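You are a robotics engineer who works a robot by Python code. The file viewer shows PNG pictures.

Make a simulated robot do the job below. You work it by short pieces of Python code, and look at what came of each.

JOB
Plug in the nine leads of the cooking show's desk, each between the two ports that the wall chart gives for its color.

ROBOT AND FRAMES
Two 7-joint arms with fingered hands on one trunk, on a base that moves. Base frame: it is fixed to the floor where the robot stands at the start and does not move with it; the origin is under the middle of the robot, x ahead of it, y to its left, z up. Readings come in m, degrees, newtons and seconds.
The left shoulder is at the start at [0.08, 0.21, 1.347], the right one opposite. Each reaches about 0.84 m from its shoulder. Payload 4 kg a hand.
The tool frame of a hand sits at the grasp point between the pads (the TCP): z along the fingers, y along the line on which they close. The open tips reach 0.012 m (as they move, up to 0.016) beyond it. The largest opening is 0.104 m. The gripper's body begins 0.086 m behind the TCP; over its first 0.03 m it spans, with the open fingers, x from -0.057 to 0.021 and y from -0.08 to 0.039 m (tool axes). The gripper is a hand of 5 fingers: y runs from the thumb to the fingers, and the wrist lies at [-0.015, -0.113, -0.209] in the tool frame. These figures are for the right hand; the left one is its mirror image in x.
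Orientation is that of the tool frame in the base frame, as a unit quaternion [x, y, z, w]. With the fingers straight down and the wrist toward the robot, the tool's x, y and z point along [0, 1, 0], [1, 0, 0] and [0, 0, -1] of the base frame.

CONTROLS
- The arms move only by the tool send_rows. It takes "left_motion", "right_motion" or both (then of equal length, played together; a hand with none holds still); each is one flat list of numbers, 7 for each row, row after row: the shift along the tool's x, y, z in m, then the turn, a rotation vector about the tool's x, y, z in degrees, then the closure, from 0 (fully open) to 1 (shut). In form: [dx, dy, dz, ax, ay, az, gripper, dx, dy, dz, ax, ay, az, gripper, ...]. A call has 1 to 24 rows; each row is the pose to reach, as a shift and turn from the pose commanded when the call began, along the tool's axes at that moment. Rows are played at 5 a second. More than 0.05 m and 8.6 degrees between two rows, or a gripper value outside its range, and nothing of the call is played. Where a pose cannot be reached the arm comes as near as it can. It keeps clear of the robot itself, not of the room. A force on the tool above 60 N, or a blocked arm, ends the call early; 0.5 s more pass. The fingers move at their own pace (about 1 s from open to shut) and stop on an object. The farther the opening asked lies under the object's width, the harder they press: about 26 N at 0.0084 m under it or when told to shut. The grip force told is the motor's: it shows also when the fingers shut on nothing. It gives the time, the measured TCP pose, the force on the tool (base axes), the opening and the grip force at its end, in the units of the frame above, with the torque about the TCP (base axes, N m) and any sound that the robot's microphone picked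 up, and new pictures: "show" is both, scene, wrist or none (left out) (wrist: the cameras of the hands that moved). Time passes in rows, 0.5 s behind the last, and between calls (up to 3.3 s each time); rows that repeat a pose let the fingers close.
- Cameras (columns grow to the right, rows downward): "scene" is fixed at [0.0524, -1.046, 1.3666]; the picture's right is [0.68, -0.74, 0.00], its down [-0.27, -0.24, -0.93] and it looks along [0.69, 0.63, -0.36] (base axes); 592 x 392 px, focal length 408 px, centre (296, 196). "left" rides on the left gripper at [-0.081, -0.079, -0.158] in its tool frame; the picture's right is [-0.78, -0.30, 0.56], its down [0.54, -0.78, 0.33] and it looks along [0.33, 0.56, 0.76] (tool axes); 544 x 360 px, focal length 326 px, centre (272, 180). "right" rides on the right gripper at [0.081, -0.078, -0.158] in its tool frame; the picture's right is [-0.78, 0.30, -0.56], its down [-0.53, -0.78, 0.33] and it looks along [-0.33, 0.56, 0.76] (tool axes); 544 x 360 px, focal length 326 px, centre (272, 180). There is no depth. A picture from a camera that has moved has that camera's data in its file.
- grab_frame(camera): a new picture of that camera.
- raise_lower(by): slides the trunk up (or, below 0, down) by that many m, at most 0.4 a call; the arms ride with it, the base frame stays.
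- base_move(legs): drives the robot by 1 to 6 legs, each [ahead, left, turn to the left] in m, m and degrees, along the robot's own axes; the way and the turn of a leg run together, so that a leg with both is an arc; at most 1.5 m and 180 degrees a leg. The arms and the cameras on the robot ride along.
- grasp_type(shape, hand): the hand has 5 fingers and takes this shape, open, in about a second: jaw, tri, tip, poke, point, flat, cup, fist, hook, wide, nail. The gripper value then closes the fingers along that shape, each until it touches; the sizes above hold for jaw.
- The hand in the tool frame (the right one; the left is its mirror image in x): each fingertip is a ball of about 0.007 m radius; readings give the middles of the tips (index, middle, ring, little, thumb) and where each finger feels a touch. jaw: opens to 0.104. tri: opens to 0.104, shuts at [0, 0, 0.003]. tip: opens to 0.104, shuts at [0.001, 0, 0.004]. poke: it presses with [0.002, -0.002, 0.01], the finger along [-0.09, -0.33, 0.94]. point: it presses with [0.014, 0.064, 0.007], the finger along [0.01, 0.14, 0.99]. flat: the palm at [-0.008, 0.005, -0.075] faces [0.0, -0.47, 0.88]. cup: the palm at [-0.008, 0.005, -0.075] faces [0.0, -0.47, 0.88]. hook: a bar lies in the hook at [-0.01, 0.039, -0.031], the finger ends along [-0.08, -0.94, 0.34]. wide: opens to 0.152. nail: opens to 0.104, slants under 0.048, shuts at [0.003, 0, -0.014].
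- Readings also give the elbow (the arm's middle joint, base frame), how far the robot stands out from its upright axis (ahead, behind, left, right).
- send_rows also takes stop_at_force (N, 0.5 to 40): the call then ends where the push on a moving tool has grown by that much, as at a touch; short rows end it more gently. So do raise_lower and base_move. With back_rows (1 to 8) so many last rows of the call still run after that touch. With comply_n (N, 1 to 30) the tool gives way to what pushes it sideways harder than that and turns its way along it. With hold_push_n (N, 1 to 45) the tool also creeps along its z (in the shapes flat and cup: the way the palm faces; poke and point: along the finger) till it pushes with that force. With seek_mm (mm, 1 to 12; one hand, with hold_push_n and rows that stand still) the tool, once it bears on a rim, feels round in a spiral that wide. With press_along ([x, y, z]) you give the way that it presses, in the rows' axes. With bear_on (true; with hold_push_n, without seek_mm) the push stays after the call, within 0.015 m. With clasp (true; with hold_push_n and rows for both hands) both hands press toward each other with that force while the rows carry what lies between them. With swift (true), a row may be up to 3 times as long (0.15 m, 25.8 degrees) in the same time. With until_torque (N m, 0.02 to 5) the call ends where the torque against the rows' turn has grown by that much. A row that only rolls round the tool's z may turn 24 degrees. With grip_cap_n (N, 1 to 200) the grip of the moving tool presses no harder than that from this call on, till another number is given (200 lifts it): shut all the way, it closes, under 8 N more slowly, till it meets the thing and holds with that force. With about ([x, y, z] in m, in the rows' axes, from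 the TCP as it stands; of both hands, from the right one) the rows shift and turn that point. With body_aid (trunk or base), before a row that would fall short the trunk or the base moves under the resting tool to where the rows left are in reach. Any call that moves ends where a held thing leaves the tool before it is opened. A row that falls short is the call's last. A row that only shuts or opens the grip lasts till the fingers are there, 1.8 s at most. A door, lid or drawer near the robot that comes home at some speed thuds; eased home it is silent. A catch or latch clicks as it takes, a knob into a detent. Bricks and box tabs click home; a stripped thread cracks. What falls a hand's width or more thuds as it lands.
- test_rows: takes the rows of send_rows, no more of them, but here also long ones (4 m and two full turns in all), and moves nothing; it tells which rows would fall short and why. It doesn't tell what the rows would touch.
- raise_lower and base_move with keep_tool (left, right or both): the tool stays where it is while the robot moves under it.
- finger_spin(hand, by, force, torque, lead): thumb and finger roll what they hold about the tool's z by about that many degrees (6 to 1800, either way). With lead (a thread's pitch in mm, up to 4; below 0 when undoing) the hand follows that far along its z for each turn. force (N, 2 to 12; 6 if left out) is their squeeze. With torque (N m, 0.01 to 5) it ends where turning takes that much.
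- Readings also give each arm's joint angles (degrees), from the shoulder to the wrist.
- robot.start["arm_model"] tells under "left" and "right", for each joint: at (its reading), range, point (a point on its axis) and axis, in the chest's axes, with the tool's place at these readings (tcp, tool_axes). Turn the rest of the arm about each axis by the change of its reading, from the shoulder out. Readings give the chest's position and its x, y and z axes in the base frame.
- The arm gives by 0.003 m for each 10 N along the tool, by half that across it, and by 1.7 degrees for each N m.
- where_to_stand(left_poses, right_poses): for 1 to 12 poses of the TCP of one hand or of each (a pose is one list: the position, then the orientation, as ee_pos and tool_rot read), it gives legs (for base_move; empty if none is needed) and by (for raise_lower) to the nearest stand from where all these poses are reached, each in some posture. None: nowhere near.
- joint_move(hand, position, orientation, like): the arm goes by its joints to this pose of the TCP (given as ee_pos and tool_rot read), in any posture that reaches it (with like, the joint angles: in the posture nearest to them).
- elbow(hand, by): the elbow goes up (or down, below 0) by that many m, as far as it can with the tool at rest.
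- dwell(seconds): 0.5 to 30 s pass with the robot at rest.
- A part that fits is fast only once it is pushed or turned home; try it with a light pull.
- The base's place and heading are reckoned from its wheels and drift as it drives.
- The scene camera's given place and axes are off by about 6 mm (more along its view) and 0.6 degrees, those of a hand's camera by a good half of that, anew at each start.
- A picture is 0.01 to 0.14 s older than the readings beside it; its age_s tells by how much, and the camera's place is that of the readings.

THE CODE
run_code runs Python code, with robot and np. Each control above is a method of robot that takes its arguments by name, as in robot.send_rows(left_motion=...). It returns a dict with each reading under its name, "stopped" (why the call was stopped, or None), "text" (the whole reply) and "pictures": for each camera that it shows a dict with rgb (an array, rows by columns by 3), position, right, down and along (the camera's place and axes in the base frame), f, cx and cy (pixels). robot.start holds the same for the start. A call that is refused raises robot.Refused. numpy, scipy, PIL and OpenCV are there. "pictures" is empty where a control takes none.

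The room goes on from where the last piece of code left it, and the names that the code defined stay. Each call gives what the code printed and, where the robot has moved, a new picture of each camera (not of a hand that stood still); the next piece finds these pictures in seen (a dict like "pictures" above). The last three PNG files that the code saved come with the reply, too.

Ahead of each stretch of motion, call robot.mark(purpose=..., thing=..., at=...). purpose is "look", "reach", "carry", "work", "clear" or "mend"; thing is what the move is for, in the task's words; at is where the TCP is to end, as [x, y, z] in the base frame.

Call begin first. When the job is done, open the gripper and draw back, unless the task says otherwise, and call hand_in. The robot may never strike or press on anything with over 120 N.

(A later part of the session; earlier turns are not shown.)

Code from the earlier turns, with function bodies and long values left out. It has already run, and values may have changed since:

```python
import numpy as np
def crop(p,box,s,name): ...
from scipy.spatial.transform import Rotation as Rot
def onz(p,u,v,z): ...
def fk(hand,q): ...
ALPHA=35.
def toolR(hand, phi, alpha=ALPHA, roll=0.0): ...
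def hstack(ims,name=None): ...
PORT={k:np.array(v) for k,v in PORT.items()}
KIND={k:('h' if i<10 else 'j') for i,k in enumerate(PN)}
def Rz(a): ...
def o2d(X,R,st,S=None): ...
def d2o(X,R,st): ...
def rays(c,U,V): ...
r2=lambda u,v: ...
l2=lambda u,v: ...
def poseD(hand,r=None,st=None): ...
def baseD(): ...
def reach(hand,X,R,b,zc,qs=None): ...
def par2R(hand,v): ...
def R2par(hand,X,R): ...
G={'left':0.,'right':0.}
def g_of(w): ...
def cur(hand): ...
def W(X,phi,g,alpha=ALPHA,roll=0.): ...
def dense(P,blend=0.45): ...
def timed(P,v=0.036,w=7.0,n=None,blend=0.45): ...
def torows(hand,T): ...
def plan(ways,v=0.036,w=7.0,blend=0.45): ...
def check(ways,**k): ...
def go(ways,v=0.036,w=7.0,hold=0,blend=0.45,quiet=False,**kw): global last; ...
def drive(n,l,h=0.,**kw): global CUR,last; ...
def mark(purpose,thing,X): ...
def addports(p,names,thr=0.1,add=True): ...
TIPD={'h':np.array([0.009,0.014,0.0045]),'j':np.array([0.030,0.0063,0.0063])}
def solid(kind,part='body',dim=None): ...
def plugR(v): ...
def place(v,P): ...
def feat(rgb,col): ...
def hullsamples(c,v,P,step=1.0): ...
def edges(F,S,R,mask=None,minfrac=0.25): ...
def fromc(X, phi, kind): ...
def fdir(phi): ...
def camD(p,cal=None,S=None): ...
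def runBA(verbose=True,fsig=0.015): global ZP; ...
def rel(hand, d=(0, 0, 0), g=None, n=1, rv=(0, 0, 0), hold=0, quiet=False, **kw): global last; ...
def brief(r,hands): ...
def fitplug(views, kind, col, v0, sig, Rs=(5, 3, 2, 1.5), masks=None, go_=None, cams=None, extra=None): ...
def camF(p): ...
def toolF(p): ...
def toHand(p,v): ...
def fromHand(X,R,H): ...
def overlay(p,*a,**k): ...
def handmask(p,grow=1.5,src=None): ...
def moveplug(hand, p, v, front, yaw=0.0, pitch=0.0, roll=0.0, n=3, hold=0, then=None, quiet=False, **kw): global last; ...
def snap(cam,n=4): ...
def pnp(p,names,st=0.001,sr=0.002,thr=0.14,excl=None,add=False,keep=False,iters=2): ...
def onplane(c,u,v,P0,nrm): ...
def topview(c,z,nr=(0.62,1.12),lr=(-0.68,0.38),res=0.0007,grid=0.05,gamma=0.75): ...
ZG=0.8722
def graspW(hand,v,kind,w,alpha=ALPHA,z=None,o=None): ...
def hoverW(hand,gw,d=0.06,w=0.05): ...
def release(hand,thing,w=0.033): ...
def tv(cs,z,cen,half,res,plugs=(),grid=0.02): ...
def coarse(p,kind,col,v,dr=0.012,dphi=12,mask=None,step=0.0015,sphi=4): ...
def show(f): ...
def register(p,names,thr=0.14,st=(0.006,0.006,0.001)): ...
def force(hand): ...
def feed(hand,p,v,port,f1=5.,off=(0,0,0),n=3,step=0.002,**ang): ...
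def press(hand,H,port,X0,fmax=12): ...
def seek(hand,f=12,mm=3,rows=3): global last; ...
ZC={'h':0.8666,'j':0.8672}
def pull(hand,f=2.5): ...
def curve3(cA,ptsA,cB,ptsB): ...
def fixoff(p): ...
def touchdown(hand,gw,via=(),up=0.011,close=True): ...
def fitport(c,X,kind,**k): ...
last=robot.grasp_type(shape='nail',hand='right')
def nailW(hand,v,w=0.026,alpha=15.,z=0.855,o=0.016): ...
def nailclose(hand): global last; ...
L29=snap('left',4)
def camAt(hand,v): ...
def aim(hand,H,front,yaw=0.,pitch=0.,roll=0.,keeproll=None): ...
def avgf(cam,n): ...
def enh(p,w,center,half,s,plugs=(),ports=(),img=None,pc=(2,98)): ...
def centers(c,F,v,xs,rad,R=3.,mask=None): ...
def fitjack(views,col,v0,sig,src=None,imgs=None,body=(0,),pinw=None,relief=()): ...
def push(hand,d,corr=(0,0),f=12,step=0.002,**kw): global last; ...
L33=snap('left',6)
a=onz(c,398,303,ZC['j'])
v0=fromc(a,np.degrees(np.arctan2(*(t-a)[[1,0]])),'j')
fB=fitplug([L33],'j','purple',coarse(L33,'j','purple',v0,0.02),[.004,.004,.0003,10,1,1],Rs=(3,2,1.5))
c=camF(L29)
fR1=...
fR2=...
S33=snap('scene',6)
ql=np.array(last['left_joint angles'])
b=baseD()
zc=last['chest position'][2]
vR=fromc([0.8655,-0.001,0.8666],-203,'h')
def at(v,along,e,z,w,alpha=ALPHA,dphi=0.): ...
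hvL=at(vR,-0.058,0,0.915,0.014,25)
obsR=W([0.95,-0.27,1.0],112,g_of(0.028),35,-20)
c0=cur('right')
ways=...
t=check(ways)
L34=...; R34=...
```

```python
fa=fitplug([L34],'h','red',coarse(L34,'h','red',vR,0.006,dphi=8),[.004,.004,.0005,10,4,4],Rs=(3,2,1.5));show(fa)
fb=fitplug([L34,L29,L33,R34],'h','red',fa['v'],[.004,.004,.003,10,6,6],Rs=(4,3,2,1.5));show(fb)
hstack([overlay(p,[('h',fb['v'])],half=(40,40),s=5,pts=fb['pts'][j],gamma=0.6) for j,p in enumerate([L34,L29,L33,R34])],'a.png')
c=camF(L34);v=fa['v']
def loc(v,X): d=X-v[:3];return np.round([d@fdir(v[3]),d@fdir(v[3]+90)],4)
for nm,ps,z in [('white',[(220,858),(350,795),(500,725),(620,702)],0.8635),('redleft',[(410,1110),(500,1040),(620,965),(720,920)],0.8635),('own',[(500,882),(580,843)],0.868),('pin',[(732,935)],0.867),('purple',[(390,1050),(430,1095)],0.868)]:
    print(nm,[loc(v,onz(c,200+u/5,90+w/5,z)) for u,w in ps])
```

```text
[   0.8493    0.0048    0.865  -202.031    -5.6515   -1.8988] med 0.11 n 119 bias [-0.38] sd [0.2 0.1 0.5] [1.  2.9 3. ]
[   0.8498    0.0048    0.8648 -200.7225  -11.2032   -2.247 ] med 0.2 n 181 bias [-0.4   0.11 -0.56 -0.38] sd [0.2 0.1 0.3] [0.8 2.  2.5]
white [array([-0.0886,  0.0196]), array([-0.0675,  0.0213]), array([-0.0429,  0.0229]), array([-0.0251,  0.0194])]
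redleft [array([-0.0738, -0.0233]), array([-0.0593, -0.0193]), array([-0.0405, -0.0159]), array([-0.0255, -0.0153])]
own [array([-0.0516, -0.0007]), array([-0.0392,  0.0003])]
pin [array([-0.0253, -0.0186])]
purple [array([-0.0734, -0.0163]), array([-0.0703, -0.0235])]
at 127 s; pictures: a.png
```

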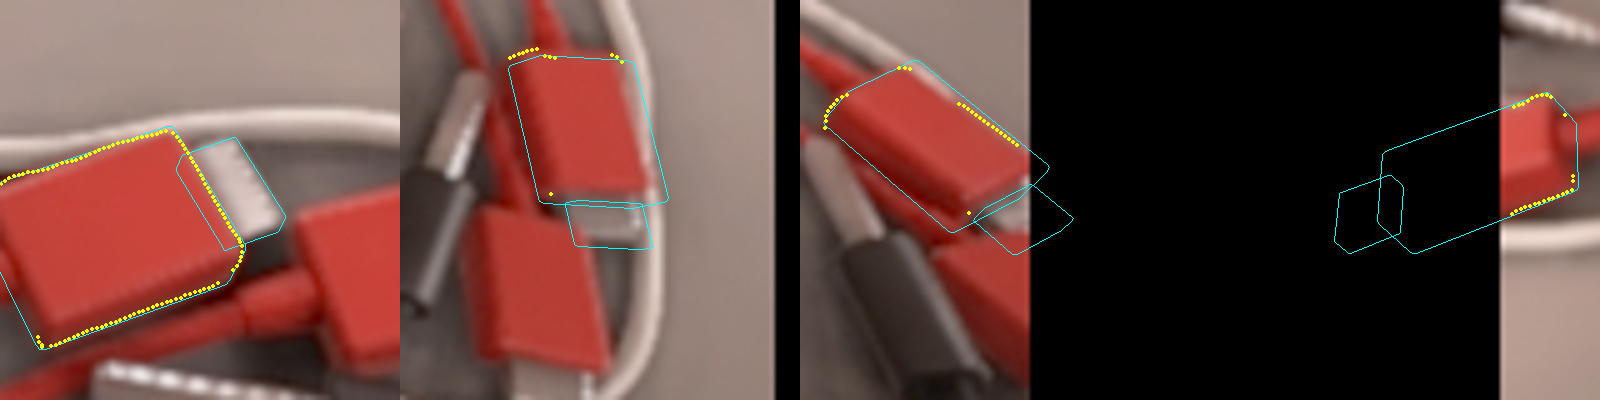

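```python
v=fa['v']
mark('reach',"the red lead's plug",at(v,-0.018,0,ZG,0.03,25))
go({'left':[at(v,-0.053,0.001,0.895,0.009,25),at(v,-0.053,0.001,0.870,0.009,25)]},v=0.005,stop_at_force=2)
z=cur('left')[2]+0.0007;print(z)
if z<0.877:
    go({'left':[at(v,-0.046,0.001,z,0.028,25),at(v,-0.018,0.001,z,0.028,25)]},v=0.004,blend=0.15,stop_at_force=5)
L35=snap('left',6)
f35=fitplug([L35],'h','red',coarse(L35,'h','red',v,0.012),[.005,.005,.0005,15,4,3],Rs=(3,2,1.5));show(f35)
H=toHand(L35,f35['v']);print('grip point in tool',H[0]+H[1]@[-0.016,0,0])
overlay(L35,[('h',f35['v'])],half=(80,65),s=7,pts=f35['pts'][0],gamma=0.6).save('a.png')
```

```text
left [   0.9005   -0.0156    0.8732 -202.2277   24.811    -0.049 ] F [-0.2 -0.3  1.6] M [ 0.02 -0.    0.  ] open 0.0095 grip 0.2 q [  8.  53. -60.  43.  85. -98. -75.]
  t 129.7  {'left_touch': [None, None, None, None, [0.0048, -0.0142, 0.0123]]}
0.8739
left [   0.8662   -0.0042    0.874  -201.5482   25.2962   -0.1532] F [ 2.9 -0.9  2.7] M [-0.02 -0.02  0.06] open 0.0251 grip 0.1 q [ 15.  48. -62.  55.  82. -99. -70.]
  t 132.4  {'left_touch': [None, None, None, None, [0.0025, -0.0218, 0.0108]]}
[   0.8399   -0.0054    0.8645 -190.7951   -7.3334   -1.7643] med 0.09 n 129 bias [-0.09] sd [0.1 0.2 0.5] [0.7 1.7 2.3]
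grip point in tool [-0.0057  0.0064  0.0087]
at 133 s; pictures: scene, left, a.png
```

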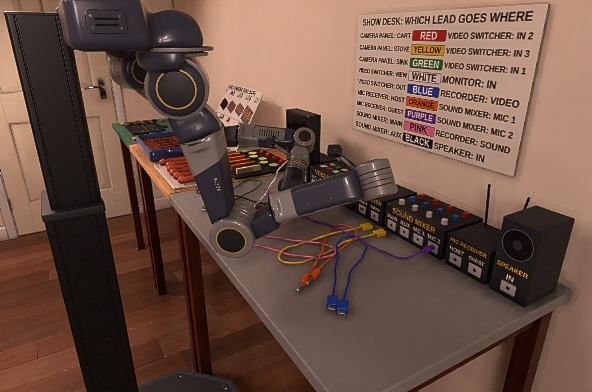

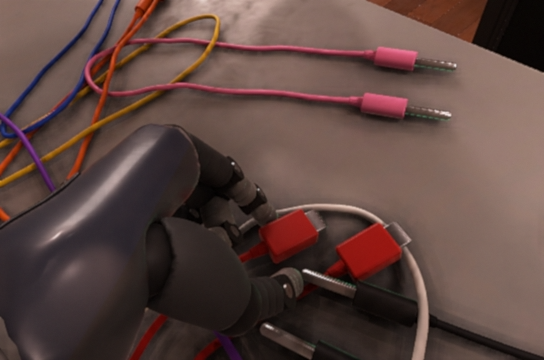

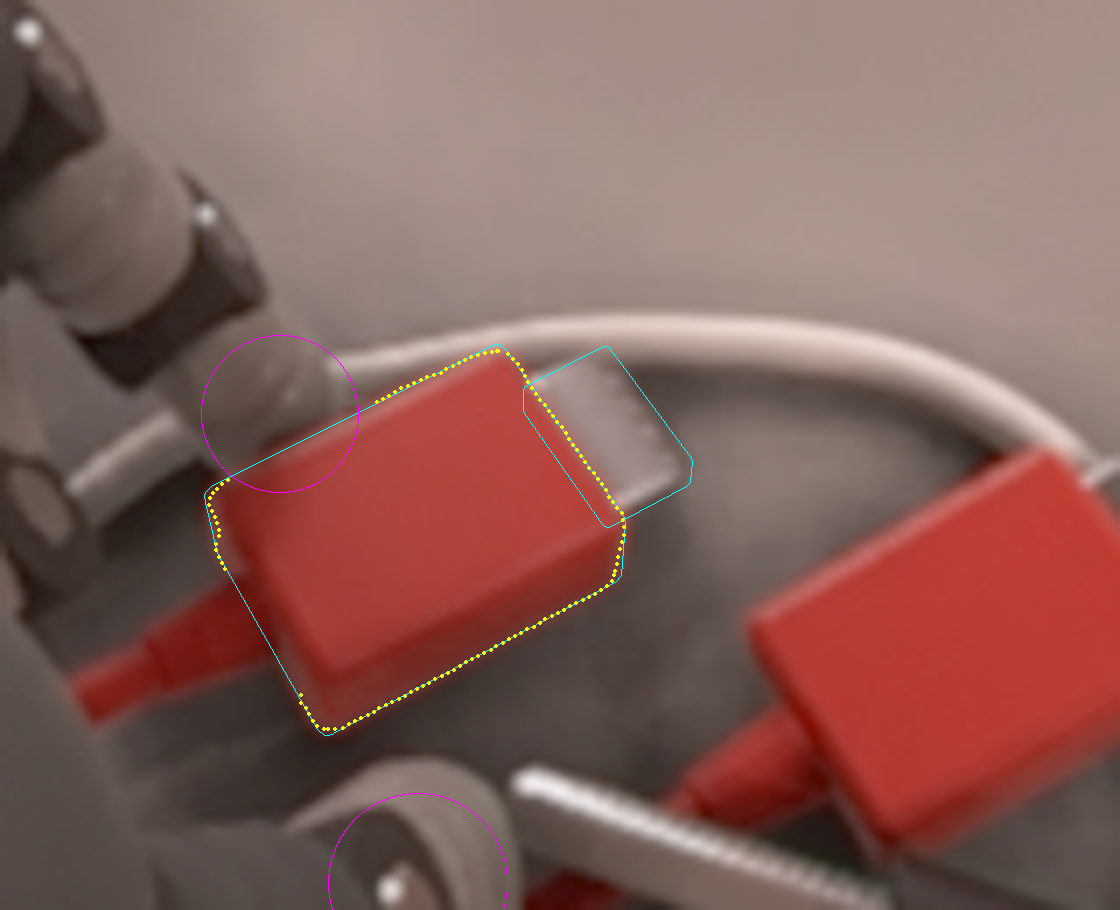

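```python
v=f35['v'];c0=cur('left')
go({'left':[at(v,-0.023,0.0005,c0[2],0.029,25),at(v,-0.016,0,c0[2],0.029,25)]},v=0.004,w=4,quiet=True)
rel('left',(0,0,0.0003),g=1.0,hold=1);print(last['left_fingertips'][0],last['left_fingertips'][4])
L36=snap('left',6)
f36=fitplug([L36],'h','red',coarse(L36,'h','red',v,0.008),[.005,.005,.0005,15,4,3],Rs=(3,2,1.5));show(f36)
H=toHand(L36,f36['v']);print('grip point in tool',H[0]+H[1]@[-0.016,0,0])
overlay(L36,[('h',f36['v'])],half=(80,65),s=7,pts=f36['pts'][0],gamma=0.6).save('a.png')
```

```text
left [   0.8578   -0.0106    0.8734 -191.1682   24.7759    0.454 ] F [ 0.9 -0.8  1.1] M [0.01 0.   0.04] open 0.0151 grip 11.8 q [ 22.  43. -63.  64.  80. -94. -61.]
  t 136.4  {'left_touch': [[-0.0012, 0.0104, 0.0038], None, None, None, [-0.0005, -0.0109, 0.0035]]}
[-0.0012, 0.0151, 0.0036] [-0.0001, -0.0162, 0.0034]
[   0.8362   -0.0074    0.8645 -189.7523   -7.0864   -2.3574] med 0.19 n 93 bias [-0.28] sd [0.1 0.2 0.5] [0.7 1.7 2.6]
grip point in tool [-0.0026  0.0011  0.006 ]
at 136 s; pictures: scene, left, a.png
```

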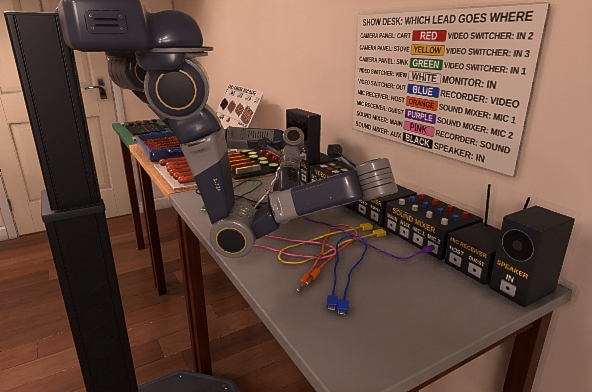

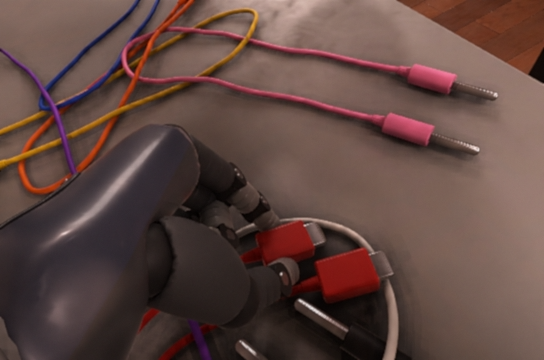

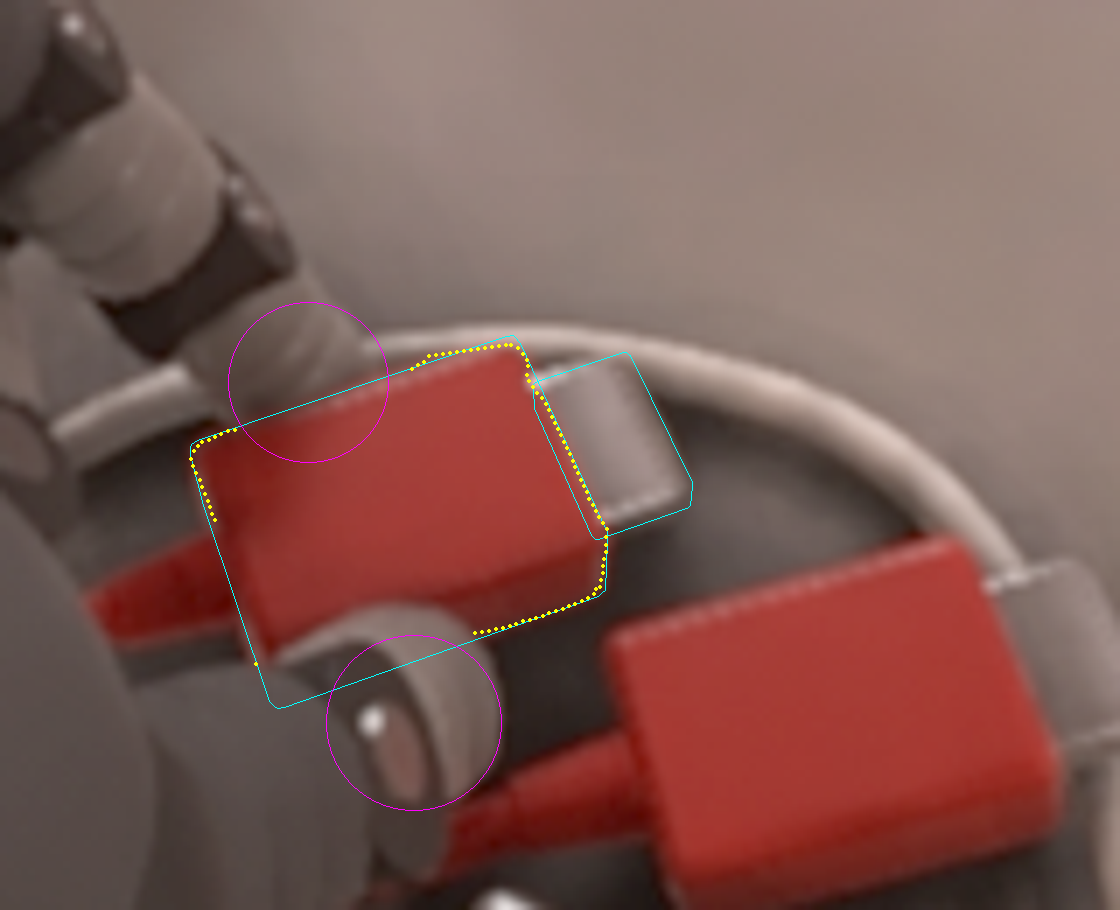

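```python
pre=aim('left',H,PORT['IN2']-[0.022,0,0]);print(pre)
c0=cur('left')
ways={'left':[c0+[0.005,0,0.07,5,0,0,0],W([0.92,0.02,1.02],-110,1,28),W([0.97,0.06,0.97],-20,1,30),pre+[-0.035,0,0.015,0,0,0,0],pre]}
t=check(ways)
if 'every row is in reach' in t['text']:
    mark('carry',"the red lead's plug to VIDEO SWITCHER: IN 2",pre)
    go(ways,v=0.03,hold=1)
    L37=snap('left',8);R37=snap('right',8);S37=snap('scene',8)
    pnp(L37,['IN1','IN2','IN3','SINK','STOVE','OUT'],thr=0.15);pnp(R37,['IN1','IN3','OUT','VIDEO'])
    v=fromHand(*toolF(L37),H);print('pred',v)
    f37=fitplug([L37,R37],'h','red',v,[.003,.002,.002,5,10,5],Rs=(5,3,2,1.5),masks=[handmask(L37),handmask(R37,0.3,L37)]);show(f37);print((f37['v'][:3]-PORT['IN2'])*1e3)
    hstack([overlay(L37,[('h',f37['v'])],half=(65,50),s=7,pts=f37['pts'][0],ports=['IN2'],gamma=0.6),overlay(R37,[('h',f37['v'])],half=(25,25),s=14,pts=f37['pts'][1],ports=['IN2'],gamma=0.6)],'a.png')
```

```text
[ 1.0416  0.0748  0.8879 -1.2354 31.8294  2.9047  1.    ]
31 rows: left hand would fall short: row 22 (row 22: joint 4 at its end (1 is at the shoulder); short by 0.013 m and 161.0 degrees; another posture of the arm reaches the last pose; with body_aid the robot looks for a place from which the rows are in reach)
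left fingertips at the last pose, as now bent (base frame): [[1.039, -0.204, 0.885], [0.996, -0.212, 0.928], [0.977, -0.21, 0.927], [0.965, -0.206, 0.924], [1.027, -0.233, 0.884]]
at 136 s; pictures: scene
```

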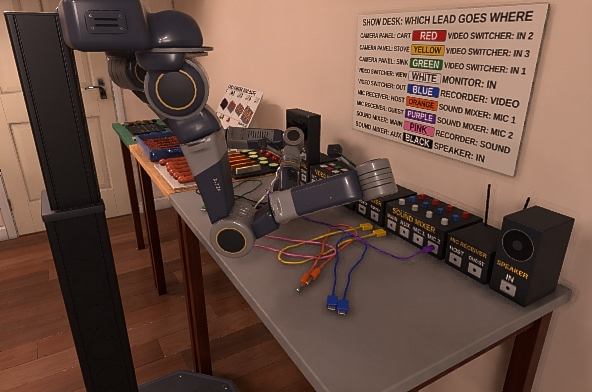

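```python
def torows(hand,T):
    X,R=poseD(hand);rows=[];prev=np.zeros(3)
    for v in T:
        rv=np.degrees(Rot.from_matrix(R.T@par2R(hand,v)).as_rotvec());a=np.linalg.norm(rv)
        if a>90:
            alt=rv*(a-360)/a
            if np.linalg.norm(alt-prev)<np.linalg.norm(rv-prev): rv=alt
        prev=rv;rows+=[*(R.T@(v[:3]-X)),*rv,float(np.clip(v[6],0,1))]
    return [float(a) for a in rows]
def check(ways,**k):
    T,n=plan(ways,**k); idx=np.unique(np.linspace(0,n-1,min(n,24)).round().astype(int))
    t=robot.test_rows(**{h+'_motion':torows(h,T[h][idx]) for h in T}); s=[l for l in t['text'].split('\n') if 'fingertips' not in l];print(n,'rows:',s); return 'every row is in reach' in t['text']
if check(ways):
    mark('carry',"the red lead's plug to VIDEO SWITCHER: IN 2",pre)
    go(ways,v=0.03,hold=1)
    L37=snap('left',8);R37=snap('right',8);S37=snap('scene',8)
    pnp(L37,['IN1','IN2','IN3','SINK','STOVE','OUT'],thr=0.15);pnp(R37,['IN1','IN3','OUT','VIDEO'])
    v=fromHand(*toolF(L37),H);print('pred',v)
    f37=fitplug([L37,R37],'h','red',v,[.003,.002,.002,5,10,5],Rs=(5,3,2,1.5),masks=[handmask(L37),handmask(R37,0.3,L37)]);show(f37);print((f37['v'][:3]-PORT['IN2'])*1e3)
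    hstack([overlay(L37,[('h',f37['v'])],half=(65,50),s=7,pts=f37['pts'][0],ports=['IN2'],gamma=0.6),overlay(R37,[('h',f37['v'])],half=(25,25),s=14,pts=f37['pts'][1],ports=['IN2'],gamma=0.6)],'a.png')
```

```text
31 rows: ['every row is in reach']
left [ 1.0412  0.0728  0.8865 -1.3442 31.4421  2.6373] F [ 0.8  0.5 -0.8] M [ 0.02 -0.02 -0.02] open 0.0137 grip 12.2 q [ -2.  34. -48.  68. -24. -99. 139.]
  t 144.2  {'left_touch': [[-0.0022, 0.0114, 0.0038], None, None, None, [-0.0002, -0.01, 0.0033]]}
pnp left [('IN2', 0.14), ('SINK', 0.12), ('STOVE', 0.13)] dropped [('IN1', 0.15), ('IN3', 0.2), ('OUT', None)] fix [ 1.9 -1.2  0. ] [-0.02 -0.04 -0.  ] res [0.03 0.08 0.08]
pnp right [('IN1', 0.09), ('OUT', 0.09), ('VIDEO', 0.1)] dropped [('IN3', 0.29)] fix [ 0.5 -0.3  0.1] [-0.03 -0.03 -0.05] res [0.04 0.09 0.08]
pred [ 1.0634  0.0728  0.8828  0.041  -0.2076 -0.3695]
[ 1.0638  0.0722  0.8827 -1.978   0.3738  0.423 ] med 0.12 n 122 bias [-0.44 -0.21] sd [0.1 0.3 0.6] [0.6 1.3 3.1]
[-21.1697  -3.7945  -1.4531]
at 144 s; pictures: scene, left, a.png
```

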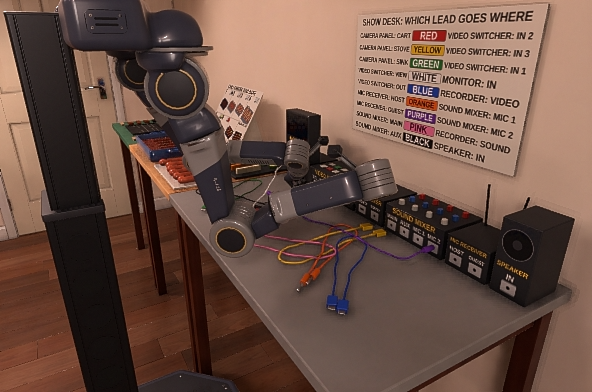

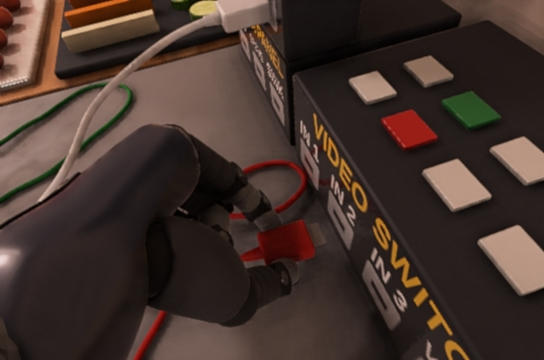

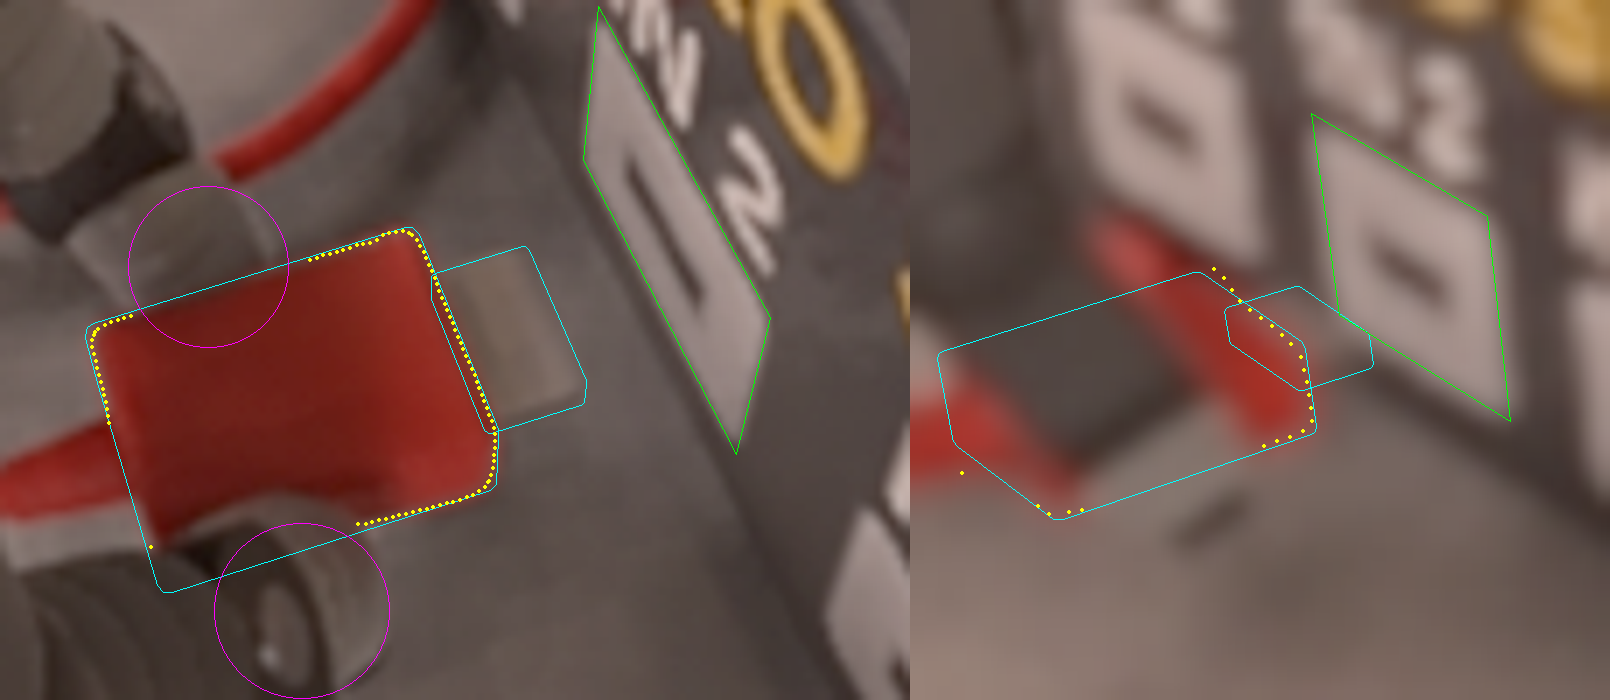

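```python
def plugin(hand,p,v,port,f1=5.,f2=14.,off=(0,0,0),roll=0.,pitch=0.,**kw):
    global last
    kind=KIND[port];Lt=TIPD[kind][0];P_=PORT[port]+off;X0=fixoff(p)
    Q=p['fix'][1] if 'fix' in p else np.eye(3)
    def now(): X,R=poseD(hand);return fromHand(X+X0,Q@R,H)
    H=moveplug(hand,p,v,P_-[Lt+0.0045,0,0],n=3,roll=roll,pitch=pitch,quiet=True)
    w=now();tip=place(w,np.array([Lt,0,0]));e=(P_-tip)[1:];print('aligned',np.round((tip-P_)*1e3,1),np.round(w[3:],1))
    e=np.clip(e*0.8,-0.003,0.003);X,R=poseD(hand)
    d=P_[0]-w[0]+0.004 if kind=='h' else P_[0]-tip[0]+0.012
    pts=[(0.001,*e)]+[(a,*e) for a in np.linspace(0.001,d,int(np.ceil(d/0.0022)))[1:]]
    last=robot.send_rows(**{hand+'_motion':[float(a) for q in pts for a in [*(R.T@q),0,0,0,G[hand]]]},stop_at_force=f1)
    w=now();F=force(hand);depth=w[0]+Lt-P_[0]+0.00035*min(F[0],0);hd=last.get('heard')
    print('fed',np.round((w[:3]-P_)*1e3,1),'depth',round(depth*1e3,1),'F',np.round(F,1),'stopped' if last['stopped'] else 'free',hd)
    if not hd and depth>(0.0015 if kind=='h' else 0.004):
        hd=push(hand,max(P_[0]-w[0],0)+0.0095,np.clip(F[1:]*0.0004,-0.001,0.001),f=f2,**kw);print('pressed',np.round((now()[:3]-P_)*1e3,1))
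    return H,hd
mark('work',"the red lead's plug into VIDEO SWITCHER: IN 2",aim('left',toHand(L37,f37['v']),PORT['IN2']))
H,hd=plugin('left',L37,f37['v'],'IN2')
if hd: ok=pull('left')
R38=snap('right',6);R38['fix']=R37['fix'];vp=np.r_[PORT['IN2'],0,0,0]
hstack([overlay(R38,[('h',vp)],half=(25,25),s=14,ports=['IN2'],gamma=0.6),overlay(R38,[],center=vp[:3],half=(25,25),s=14,gamma=0.6)],'a.png')
```

```text
aligned [-3.3 -0.3  1.7] [0.  0.3 0. ]
fed [-6.7  0.4 -1.6] depth 0.9 F [-3.9 -0.3 -1. ] stopped None
at 147 s; pictures: scene, left, a.png
```

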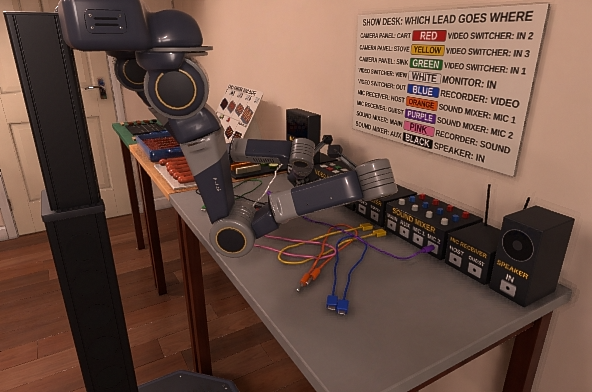

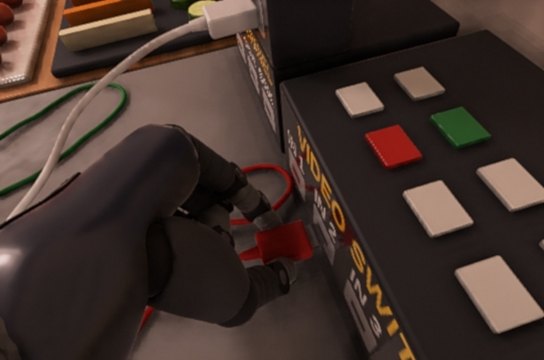

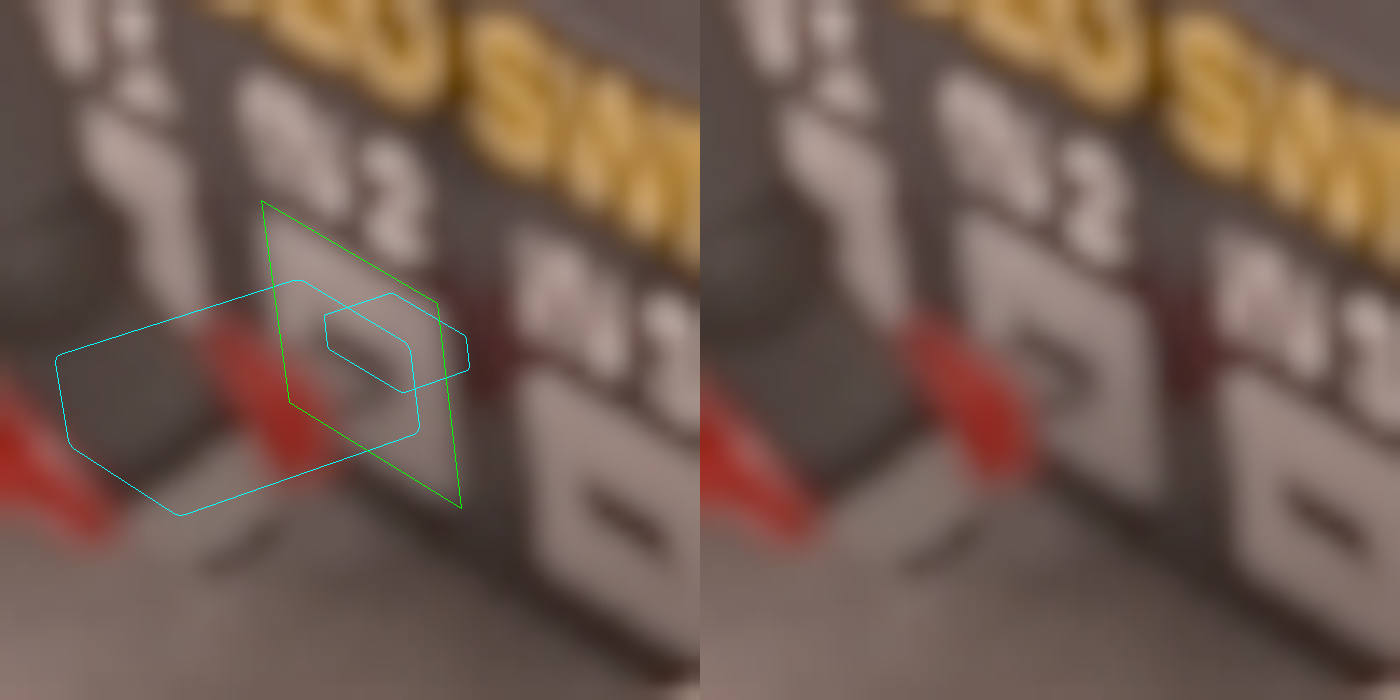

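```python
def measure(hand,col,port,H,own,oth,kind=None,sig=(.003,.002,.002,5,10,5),Rs=(5,3,2,1.5),other=None,n=8,fig='a.png',keepfix=None):
    o=other or ('left' if hand=='right' else 'right');kind=KIND[port]
    A=snap(hand,n);B=snap(o,n)
    if keepfix is not None: A['fix']=keepfix
    pnp(A,own,thr=0.16,keep=keepfix is not None);pnp(B,oth,thr=0.16,st=(0.001 if o!='scene' else 0.002),sr=(0.002 if o!='scene' else 0.001))
    v=fromHand(*toolF(A),H)
    if kind=='h': f=fitplug([A,B],'h',col,v,sig,Rs=Rs,masks=[handmask(A),handmask(B,0.3,A)]);pts=f['pts']
    else: f=fitjack([A,B],col,v,list(sig[:3])+[8,8,.01],relief=(1,) if col!='black' else ());pts=[np.concatenate([f['pts'][0],f['cpts'][0]]),f['cpts'][1]];print(f['cres'])
    show(f);tip=place(f['v'],np.array([TIPD[kind][0],0,0]));print('pred',np.round(v,4),' tip-port mm',np.round((tip-PORT[port])*1e3,1))
    cen=place(f['v'],np.array([0.003 if kind=='h' else 0.01,0,0]));cB=camF(B);hb=int(np.clip(0.045*cB['f']/((cen-cB['position'])@cB['along']),16,60))
    hstack([overlay(A,[(kind,f['v'])],center=cen,half=(70,48),s=6,pts=pts[0],ports=[port],gamma=0.6),overlay(B,[(kind,f['v'])],center=cen,half=(hb,int(hb*0.75)),s=int(380/hb),pts=pts[1],ports=[port],gamma=0.55)],fig)
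    return A,B,f
A,B,f=measure('left','red','IN2',H,['IN1','IN3','SINK','STOVE'],['OUT','VIDEO'])
```

```text
pnp left [('SINK', 0.12), ('STOVE', 0.13)] dropped [('IN1', 0.16), ('IN3', 0.25)] fix [ 0.7 -1.5 -0.2] [-0.01 -0.02 -0.01] res [0.19 0.16]
pnp right [('OUT', 0.07), ('VIDEO', 0.09)] dropped [] fix [ 0.5 -0.5  0.1] [-0.02 -0.03 -0.05] res [0.03 0.05]
[ 1.0756  0.0777  0.8823 -0.9192 -0.2009  0.4099] med 0.11 n 125 bias [-0.52 -0.15] sd [0.1 0.3 0.6] [0.5 1.2 3. ]
pred [1.0768 0.0778 0.8816 0.0516 0.2907 0.1655]  tip-port mm [-0.4  1.5 -2. ]
at 147 s; pictures: a.png
```

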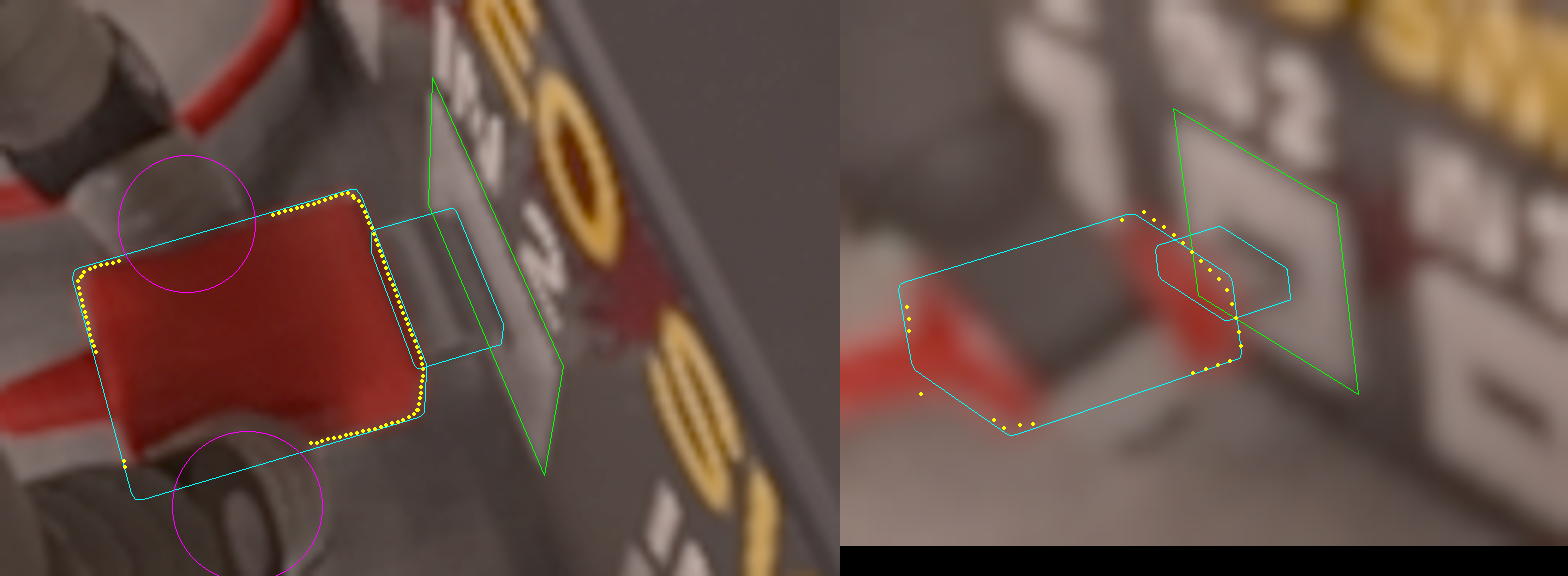

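```python
def feed2(hand,p,v,port,f1=5.,f2=14.,back=0.,gain=1.,**kw):
    # from a measured pose close before the port: shift onto its axis, feed in, press home
    global last
    kind=KIND[port];Lt=TIPD[kind][0];P_=PORT[port];X0=fixoff(p);H=toHand(p,v)
    Q=p['fix'][1] if 'fix' in p else np.eye(3)
    def now(): X,R=poseD(hand);return fromHand(X+X0,Q@R,H)
    tip=place(v,np.array([Lt,0,0]));e=(P_-tip)[1:]*gain;X,R=poseD(hand);gap=P_[0]-tip[0]
    d=gap+(Lt+0.004 if kind=='h' else 0.012);a0=-back if back else max(gap-0.004,0)
    pts=([(-back,0,0)] if back else [])+[(a0/2 if not back else a0,*e),(a0,*e)]+[(a,*e) for a in np.linspace(a0,d,int(np.ceil((d-a0)/0.0022))+1)[1:]]
    last=robot.send_rows(**{hand+'_motion':[float(a) for q in pts for a in [*(R.T@q),0,0,0,G[hand]]]},stop_at_force=f1)
    w=now();F=force(hand);depth=w[0]+Lt-P_[0]+0.00035*min(F[0],0);hd=last.get('heard')
    print('fed',np.round((w[:3]-P_)*1e3,1),'depth',round(depth*1e3,1),'F',np.round(F,1),'stopped' if last['stopped'] else 'free',hd)
    if not hd and depth>(0.0018 if kind=='h' else 0.004):
        hd=push(hand,max(P_[0]-w[0],0)+(0.0095 if kind=='h' else 0.012),np.clip(F[1:]*0.0004,-0.001,0.001),f=f2,**kw);print('pressed',np.round((now()[:3]-P_)*1e3,1))
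    return H,hd
H,hd=feed2('left',A,f['v'],'IN2',back=0.004)
if hd: ok=pull('left')
R38=snap('right',6);R38['fix']=R37['fix'];vp=np.r_[PORT['IN2'],0,0,0]
hstack([overlay(R38,[('h',vp)],half=(25,25),s=14,ports=['IN2'],gamma=0.6),overlay(R38,[],center=vp[:3],half=(25,25),s=14,gamma=0.6)],'a.png')
```

```text
fed [-10.8  -0.    2. ] depth -2.7 F [-2.6 -0.3 -1.2] stopped None
at 149 s; pictures: scene, a.png
```

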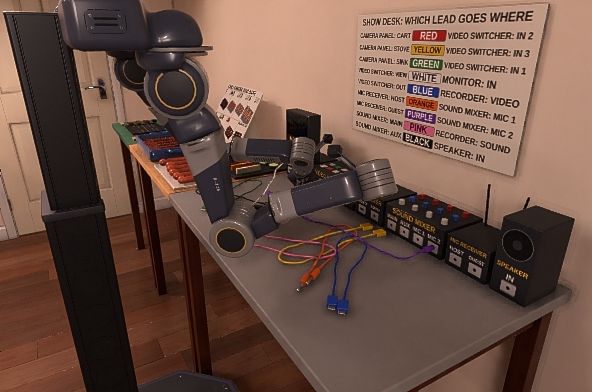

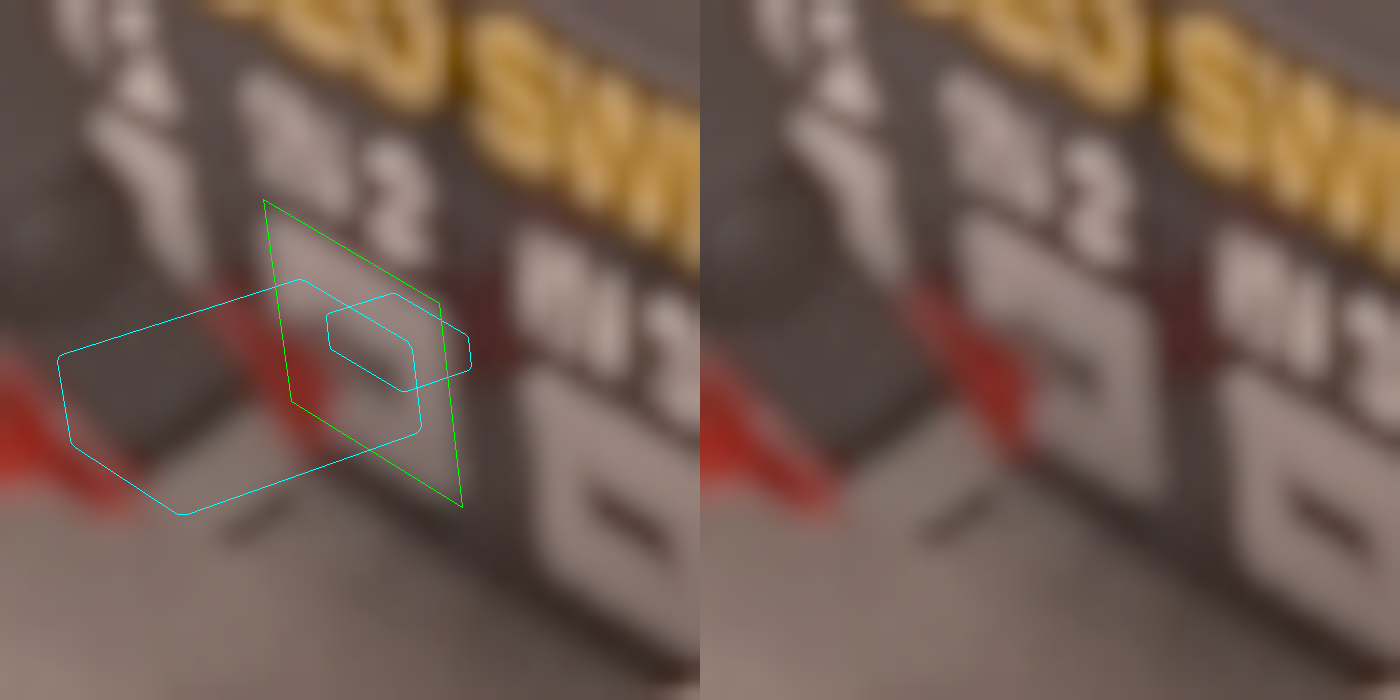

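```python
brief(last,['left'])
A,B,f=measure('left','red','IN2',H,['IN1','IN3','SINK','STOVE'],['OUT','VIDEO'])
hstack([overlay(A,[],center=PORT['IN2'],half=(40,40),s=10,gamma=0.5,tips=False),enh(B,[.33,.33,.33],PORT['IN2'],(20,20),20)],'b.png')
```

```text
left [ 1.053   0.0763  0.8898  0.974  31.0862  2.2853] F [-2.6 -0.3 -1.2] M [0.02 0.04 0.03] open 0.0128 grip 19.8 q [ -3.  37. -46.  64. -23. -99. 140.]
  t 148.9 stopped in row 7 (left hand): the force on the tool changed by as much as was asked; the commanded pose now lies on the row's line, as far along as the tool got {'left_touch': [[-0.0023, 0.0104, 0.0033], None, None, None, [-0.0014, -0.0093, 0.0028]]}
pnp left [('SINK', 0.12), ('STOVE', 0.12)] dropped [('IN1', 0.16), ('IN3', 0.22)] fix [ 0.6 -1.9 -0.4] [-0.03 -0.02 -0.02] res [0.15 0.12]
pnp right [('OUT', 0.07), ('VIDEO', 0.09)] dropped [] fix [ 0.5 -0.5  0.2] [-0.01 -0.04 -0.05] res [0.05 0.07]
[ 1.076   0.0768  0.886   2.9317 -0.3324 -1.1897] med 0.11 n 118 bias [-0.57 -0.4 ] sd [0.1 0.4 0.7] [0.6 1.3 3.1]
pred [ 1.0748  0.0753  0.8857 -0.7993 -0.4729  0.4465]  tip-port mm [0.  1.2 1.8]
at 149 s; pictures: a.png, b.png
```

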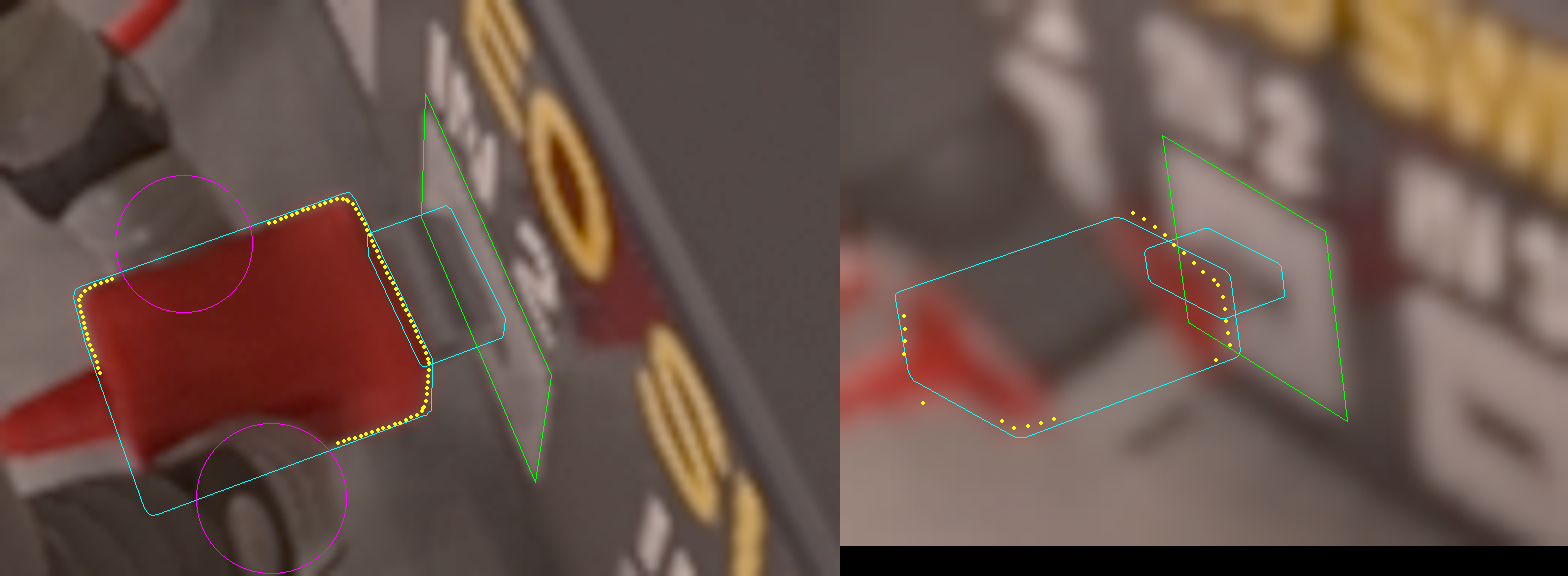

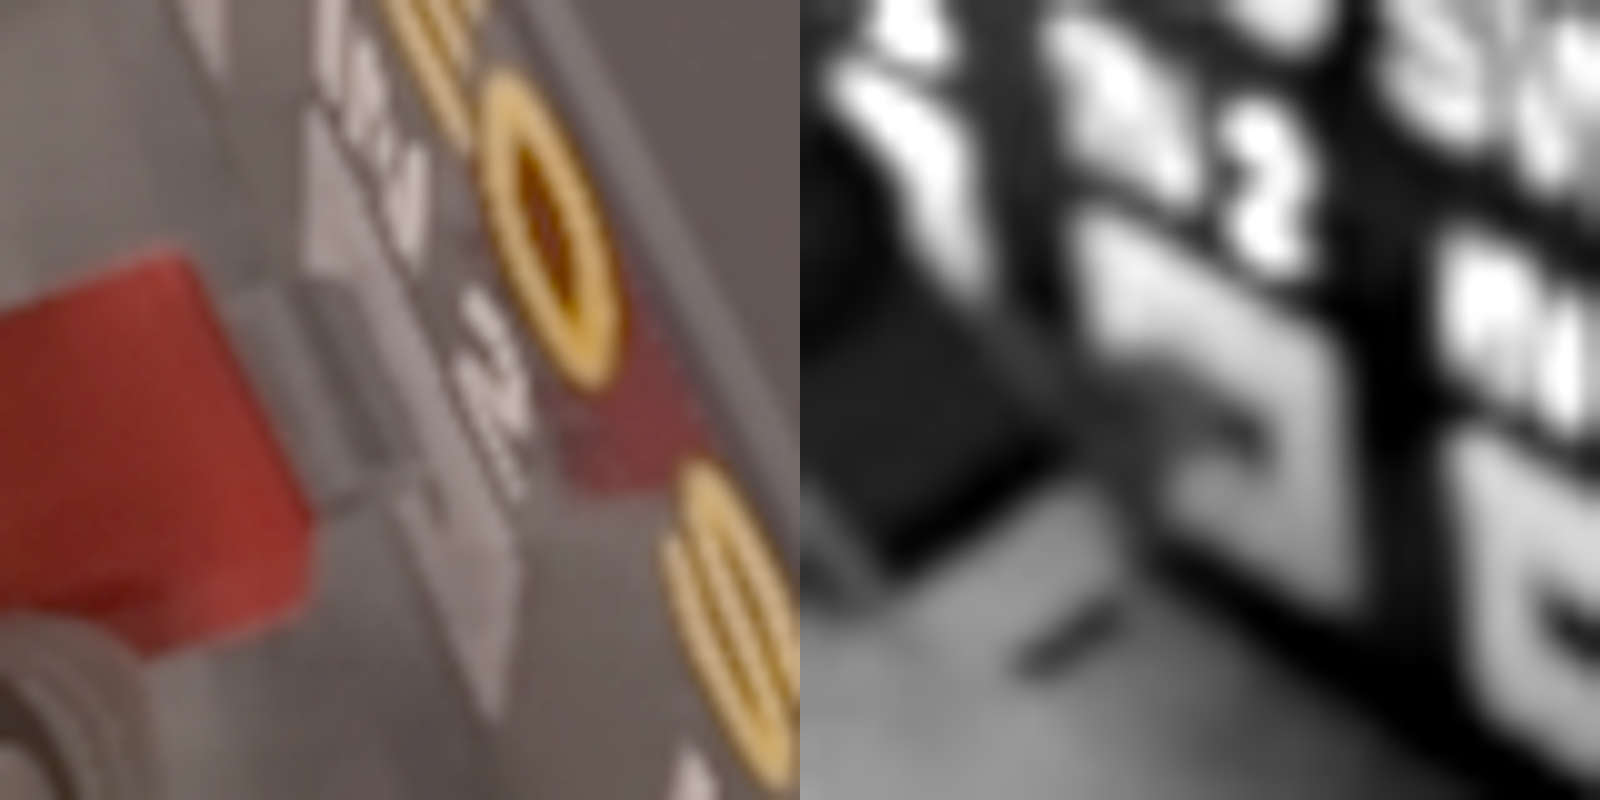

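```python
vv=f['v'].copy();vv[1]+=0.0003;vv[2]-=0.0009
H,hd=feed2('left',A,vv,'IN2',back=0.003);brief(last,['left'])
if hd: ok=pull('left')
else: A,B,f=measure('left','red','IN2',toHand(A,f['v']),['IN1','IN3','SINK','STOVE'],['OUT','VIDEO'])
R38=snap('right',6);R38['fix']=R37['fix'];vp=np.r_[PORT['IN2'],0,0,0]
hstack([overlay(R38,[('h',vp)],half=(25,25),s=14,ports=['IN2'],gamma=0.6),overlay(R38,[],center=vp[:3],half=(25,25),s=14,gamma=0.6)],'b.png')
```

```text
fed [-5.5 -0.6 -0.2] depth 2.7 F [-2.2  1.8 -0.7] stopped None
left [ 1.0629  0.0749  0.8891  1.2982 30.747   2.1443] F [-7.7  1.   0.1] M [ 0.01 -0.02  0.05] open 0.0118 grip 25.8 q [ -5.  39. -44.  60. -22. -98. 140.]
  t 153.7 stopped in row 9 (left hand): the force on the tool changed by as much as was asked; the commanded pose now lies on the row's line, as far along as the tool got {'left_touch': [[-0.0001, 0.0122, 0.0036], None, None, None, [0.0009, -0.009, 0.0033]], 'heard': 'snap'}
   went [5.8 0.5 0.7]
pressed [0.2 0.1 0.3]
left [ 1.0629  0.0749  0.8891  1.2982 30.747   2.1443] F [-7.7  1.   0.1] M [ 0.01 -0.02  0.05] open 0.0118 grip 25.8 q [ -5.  39. -44.  60. -22. -98. 140.]
  t 153.7 stopped in row 9 (left hand): the force on the tool changed by as much as was asked; the commanded pose now lies on the row's line, as far along as the tool got {'left_touch': [[-0.0001, 0.0122, 0.0036], None, None, None, [0.0009, -0.009, 0.0033]], 'heard': 'snap'}
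pull from -7.7 to [ 0.1 -1.  -0.9] moved mm -0.8 stopped None
at 155 s; pictures: scene, left, b.png
```

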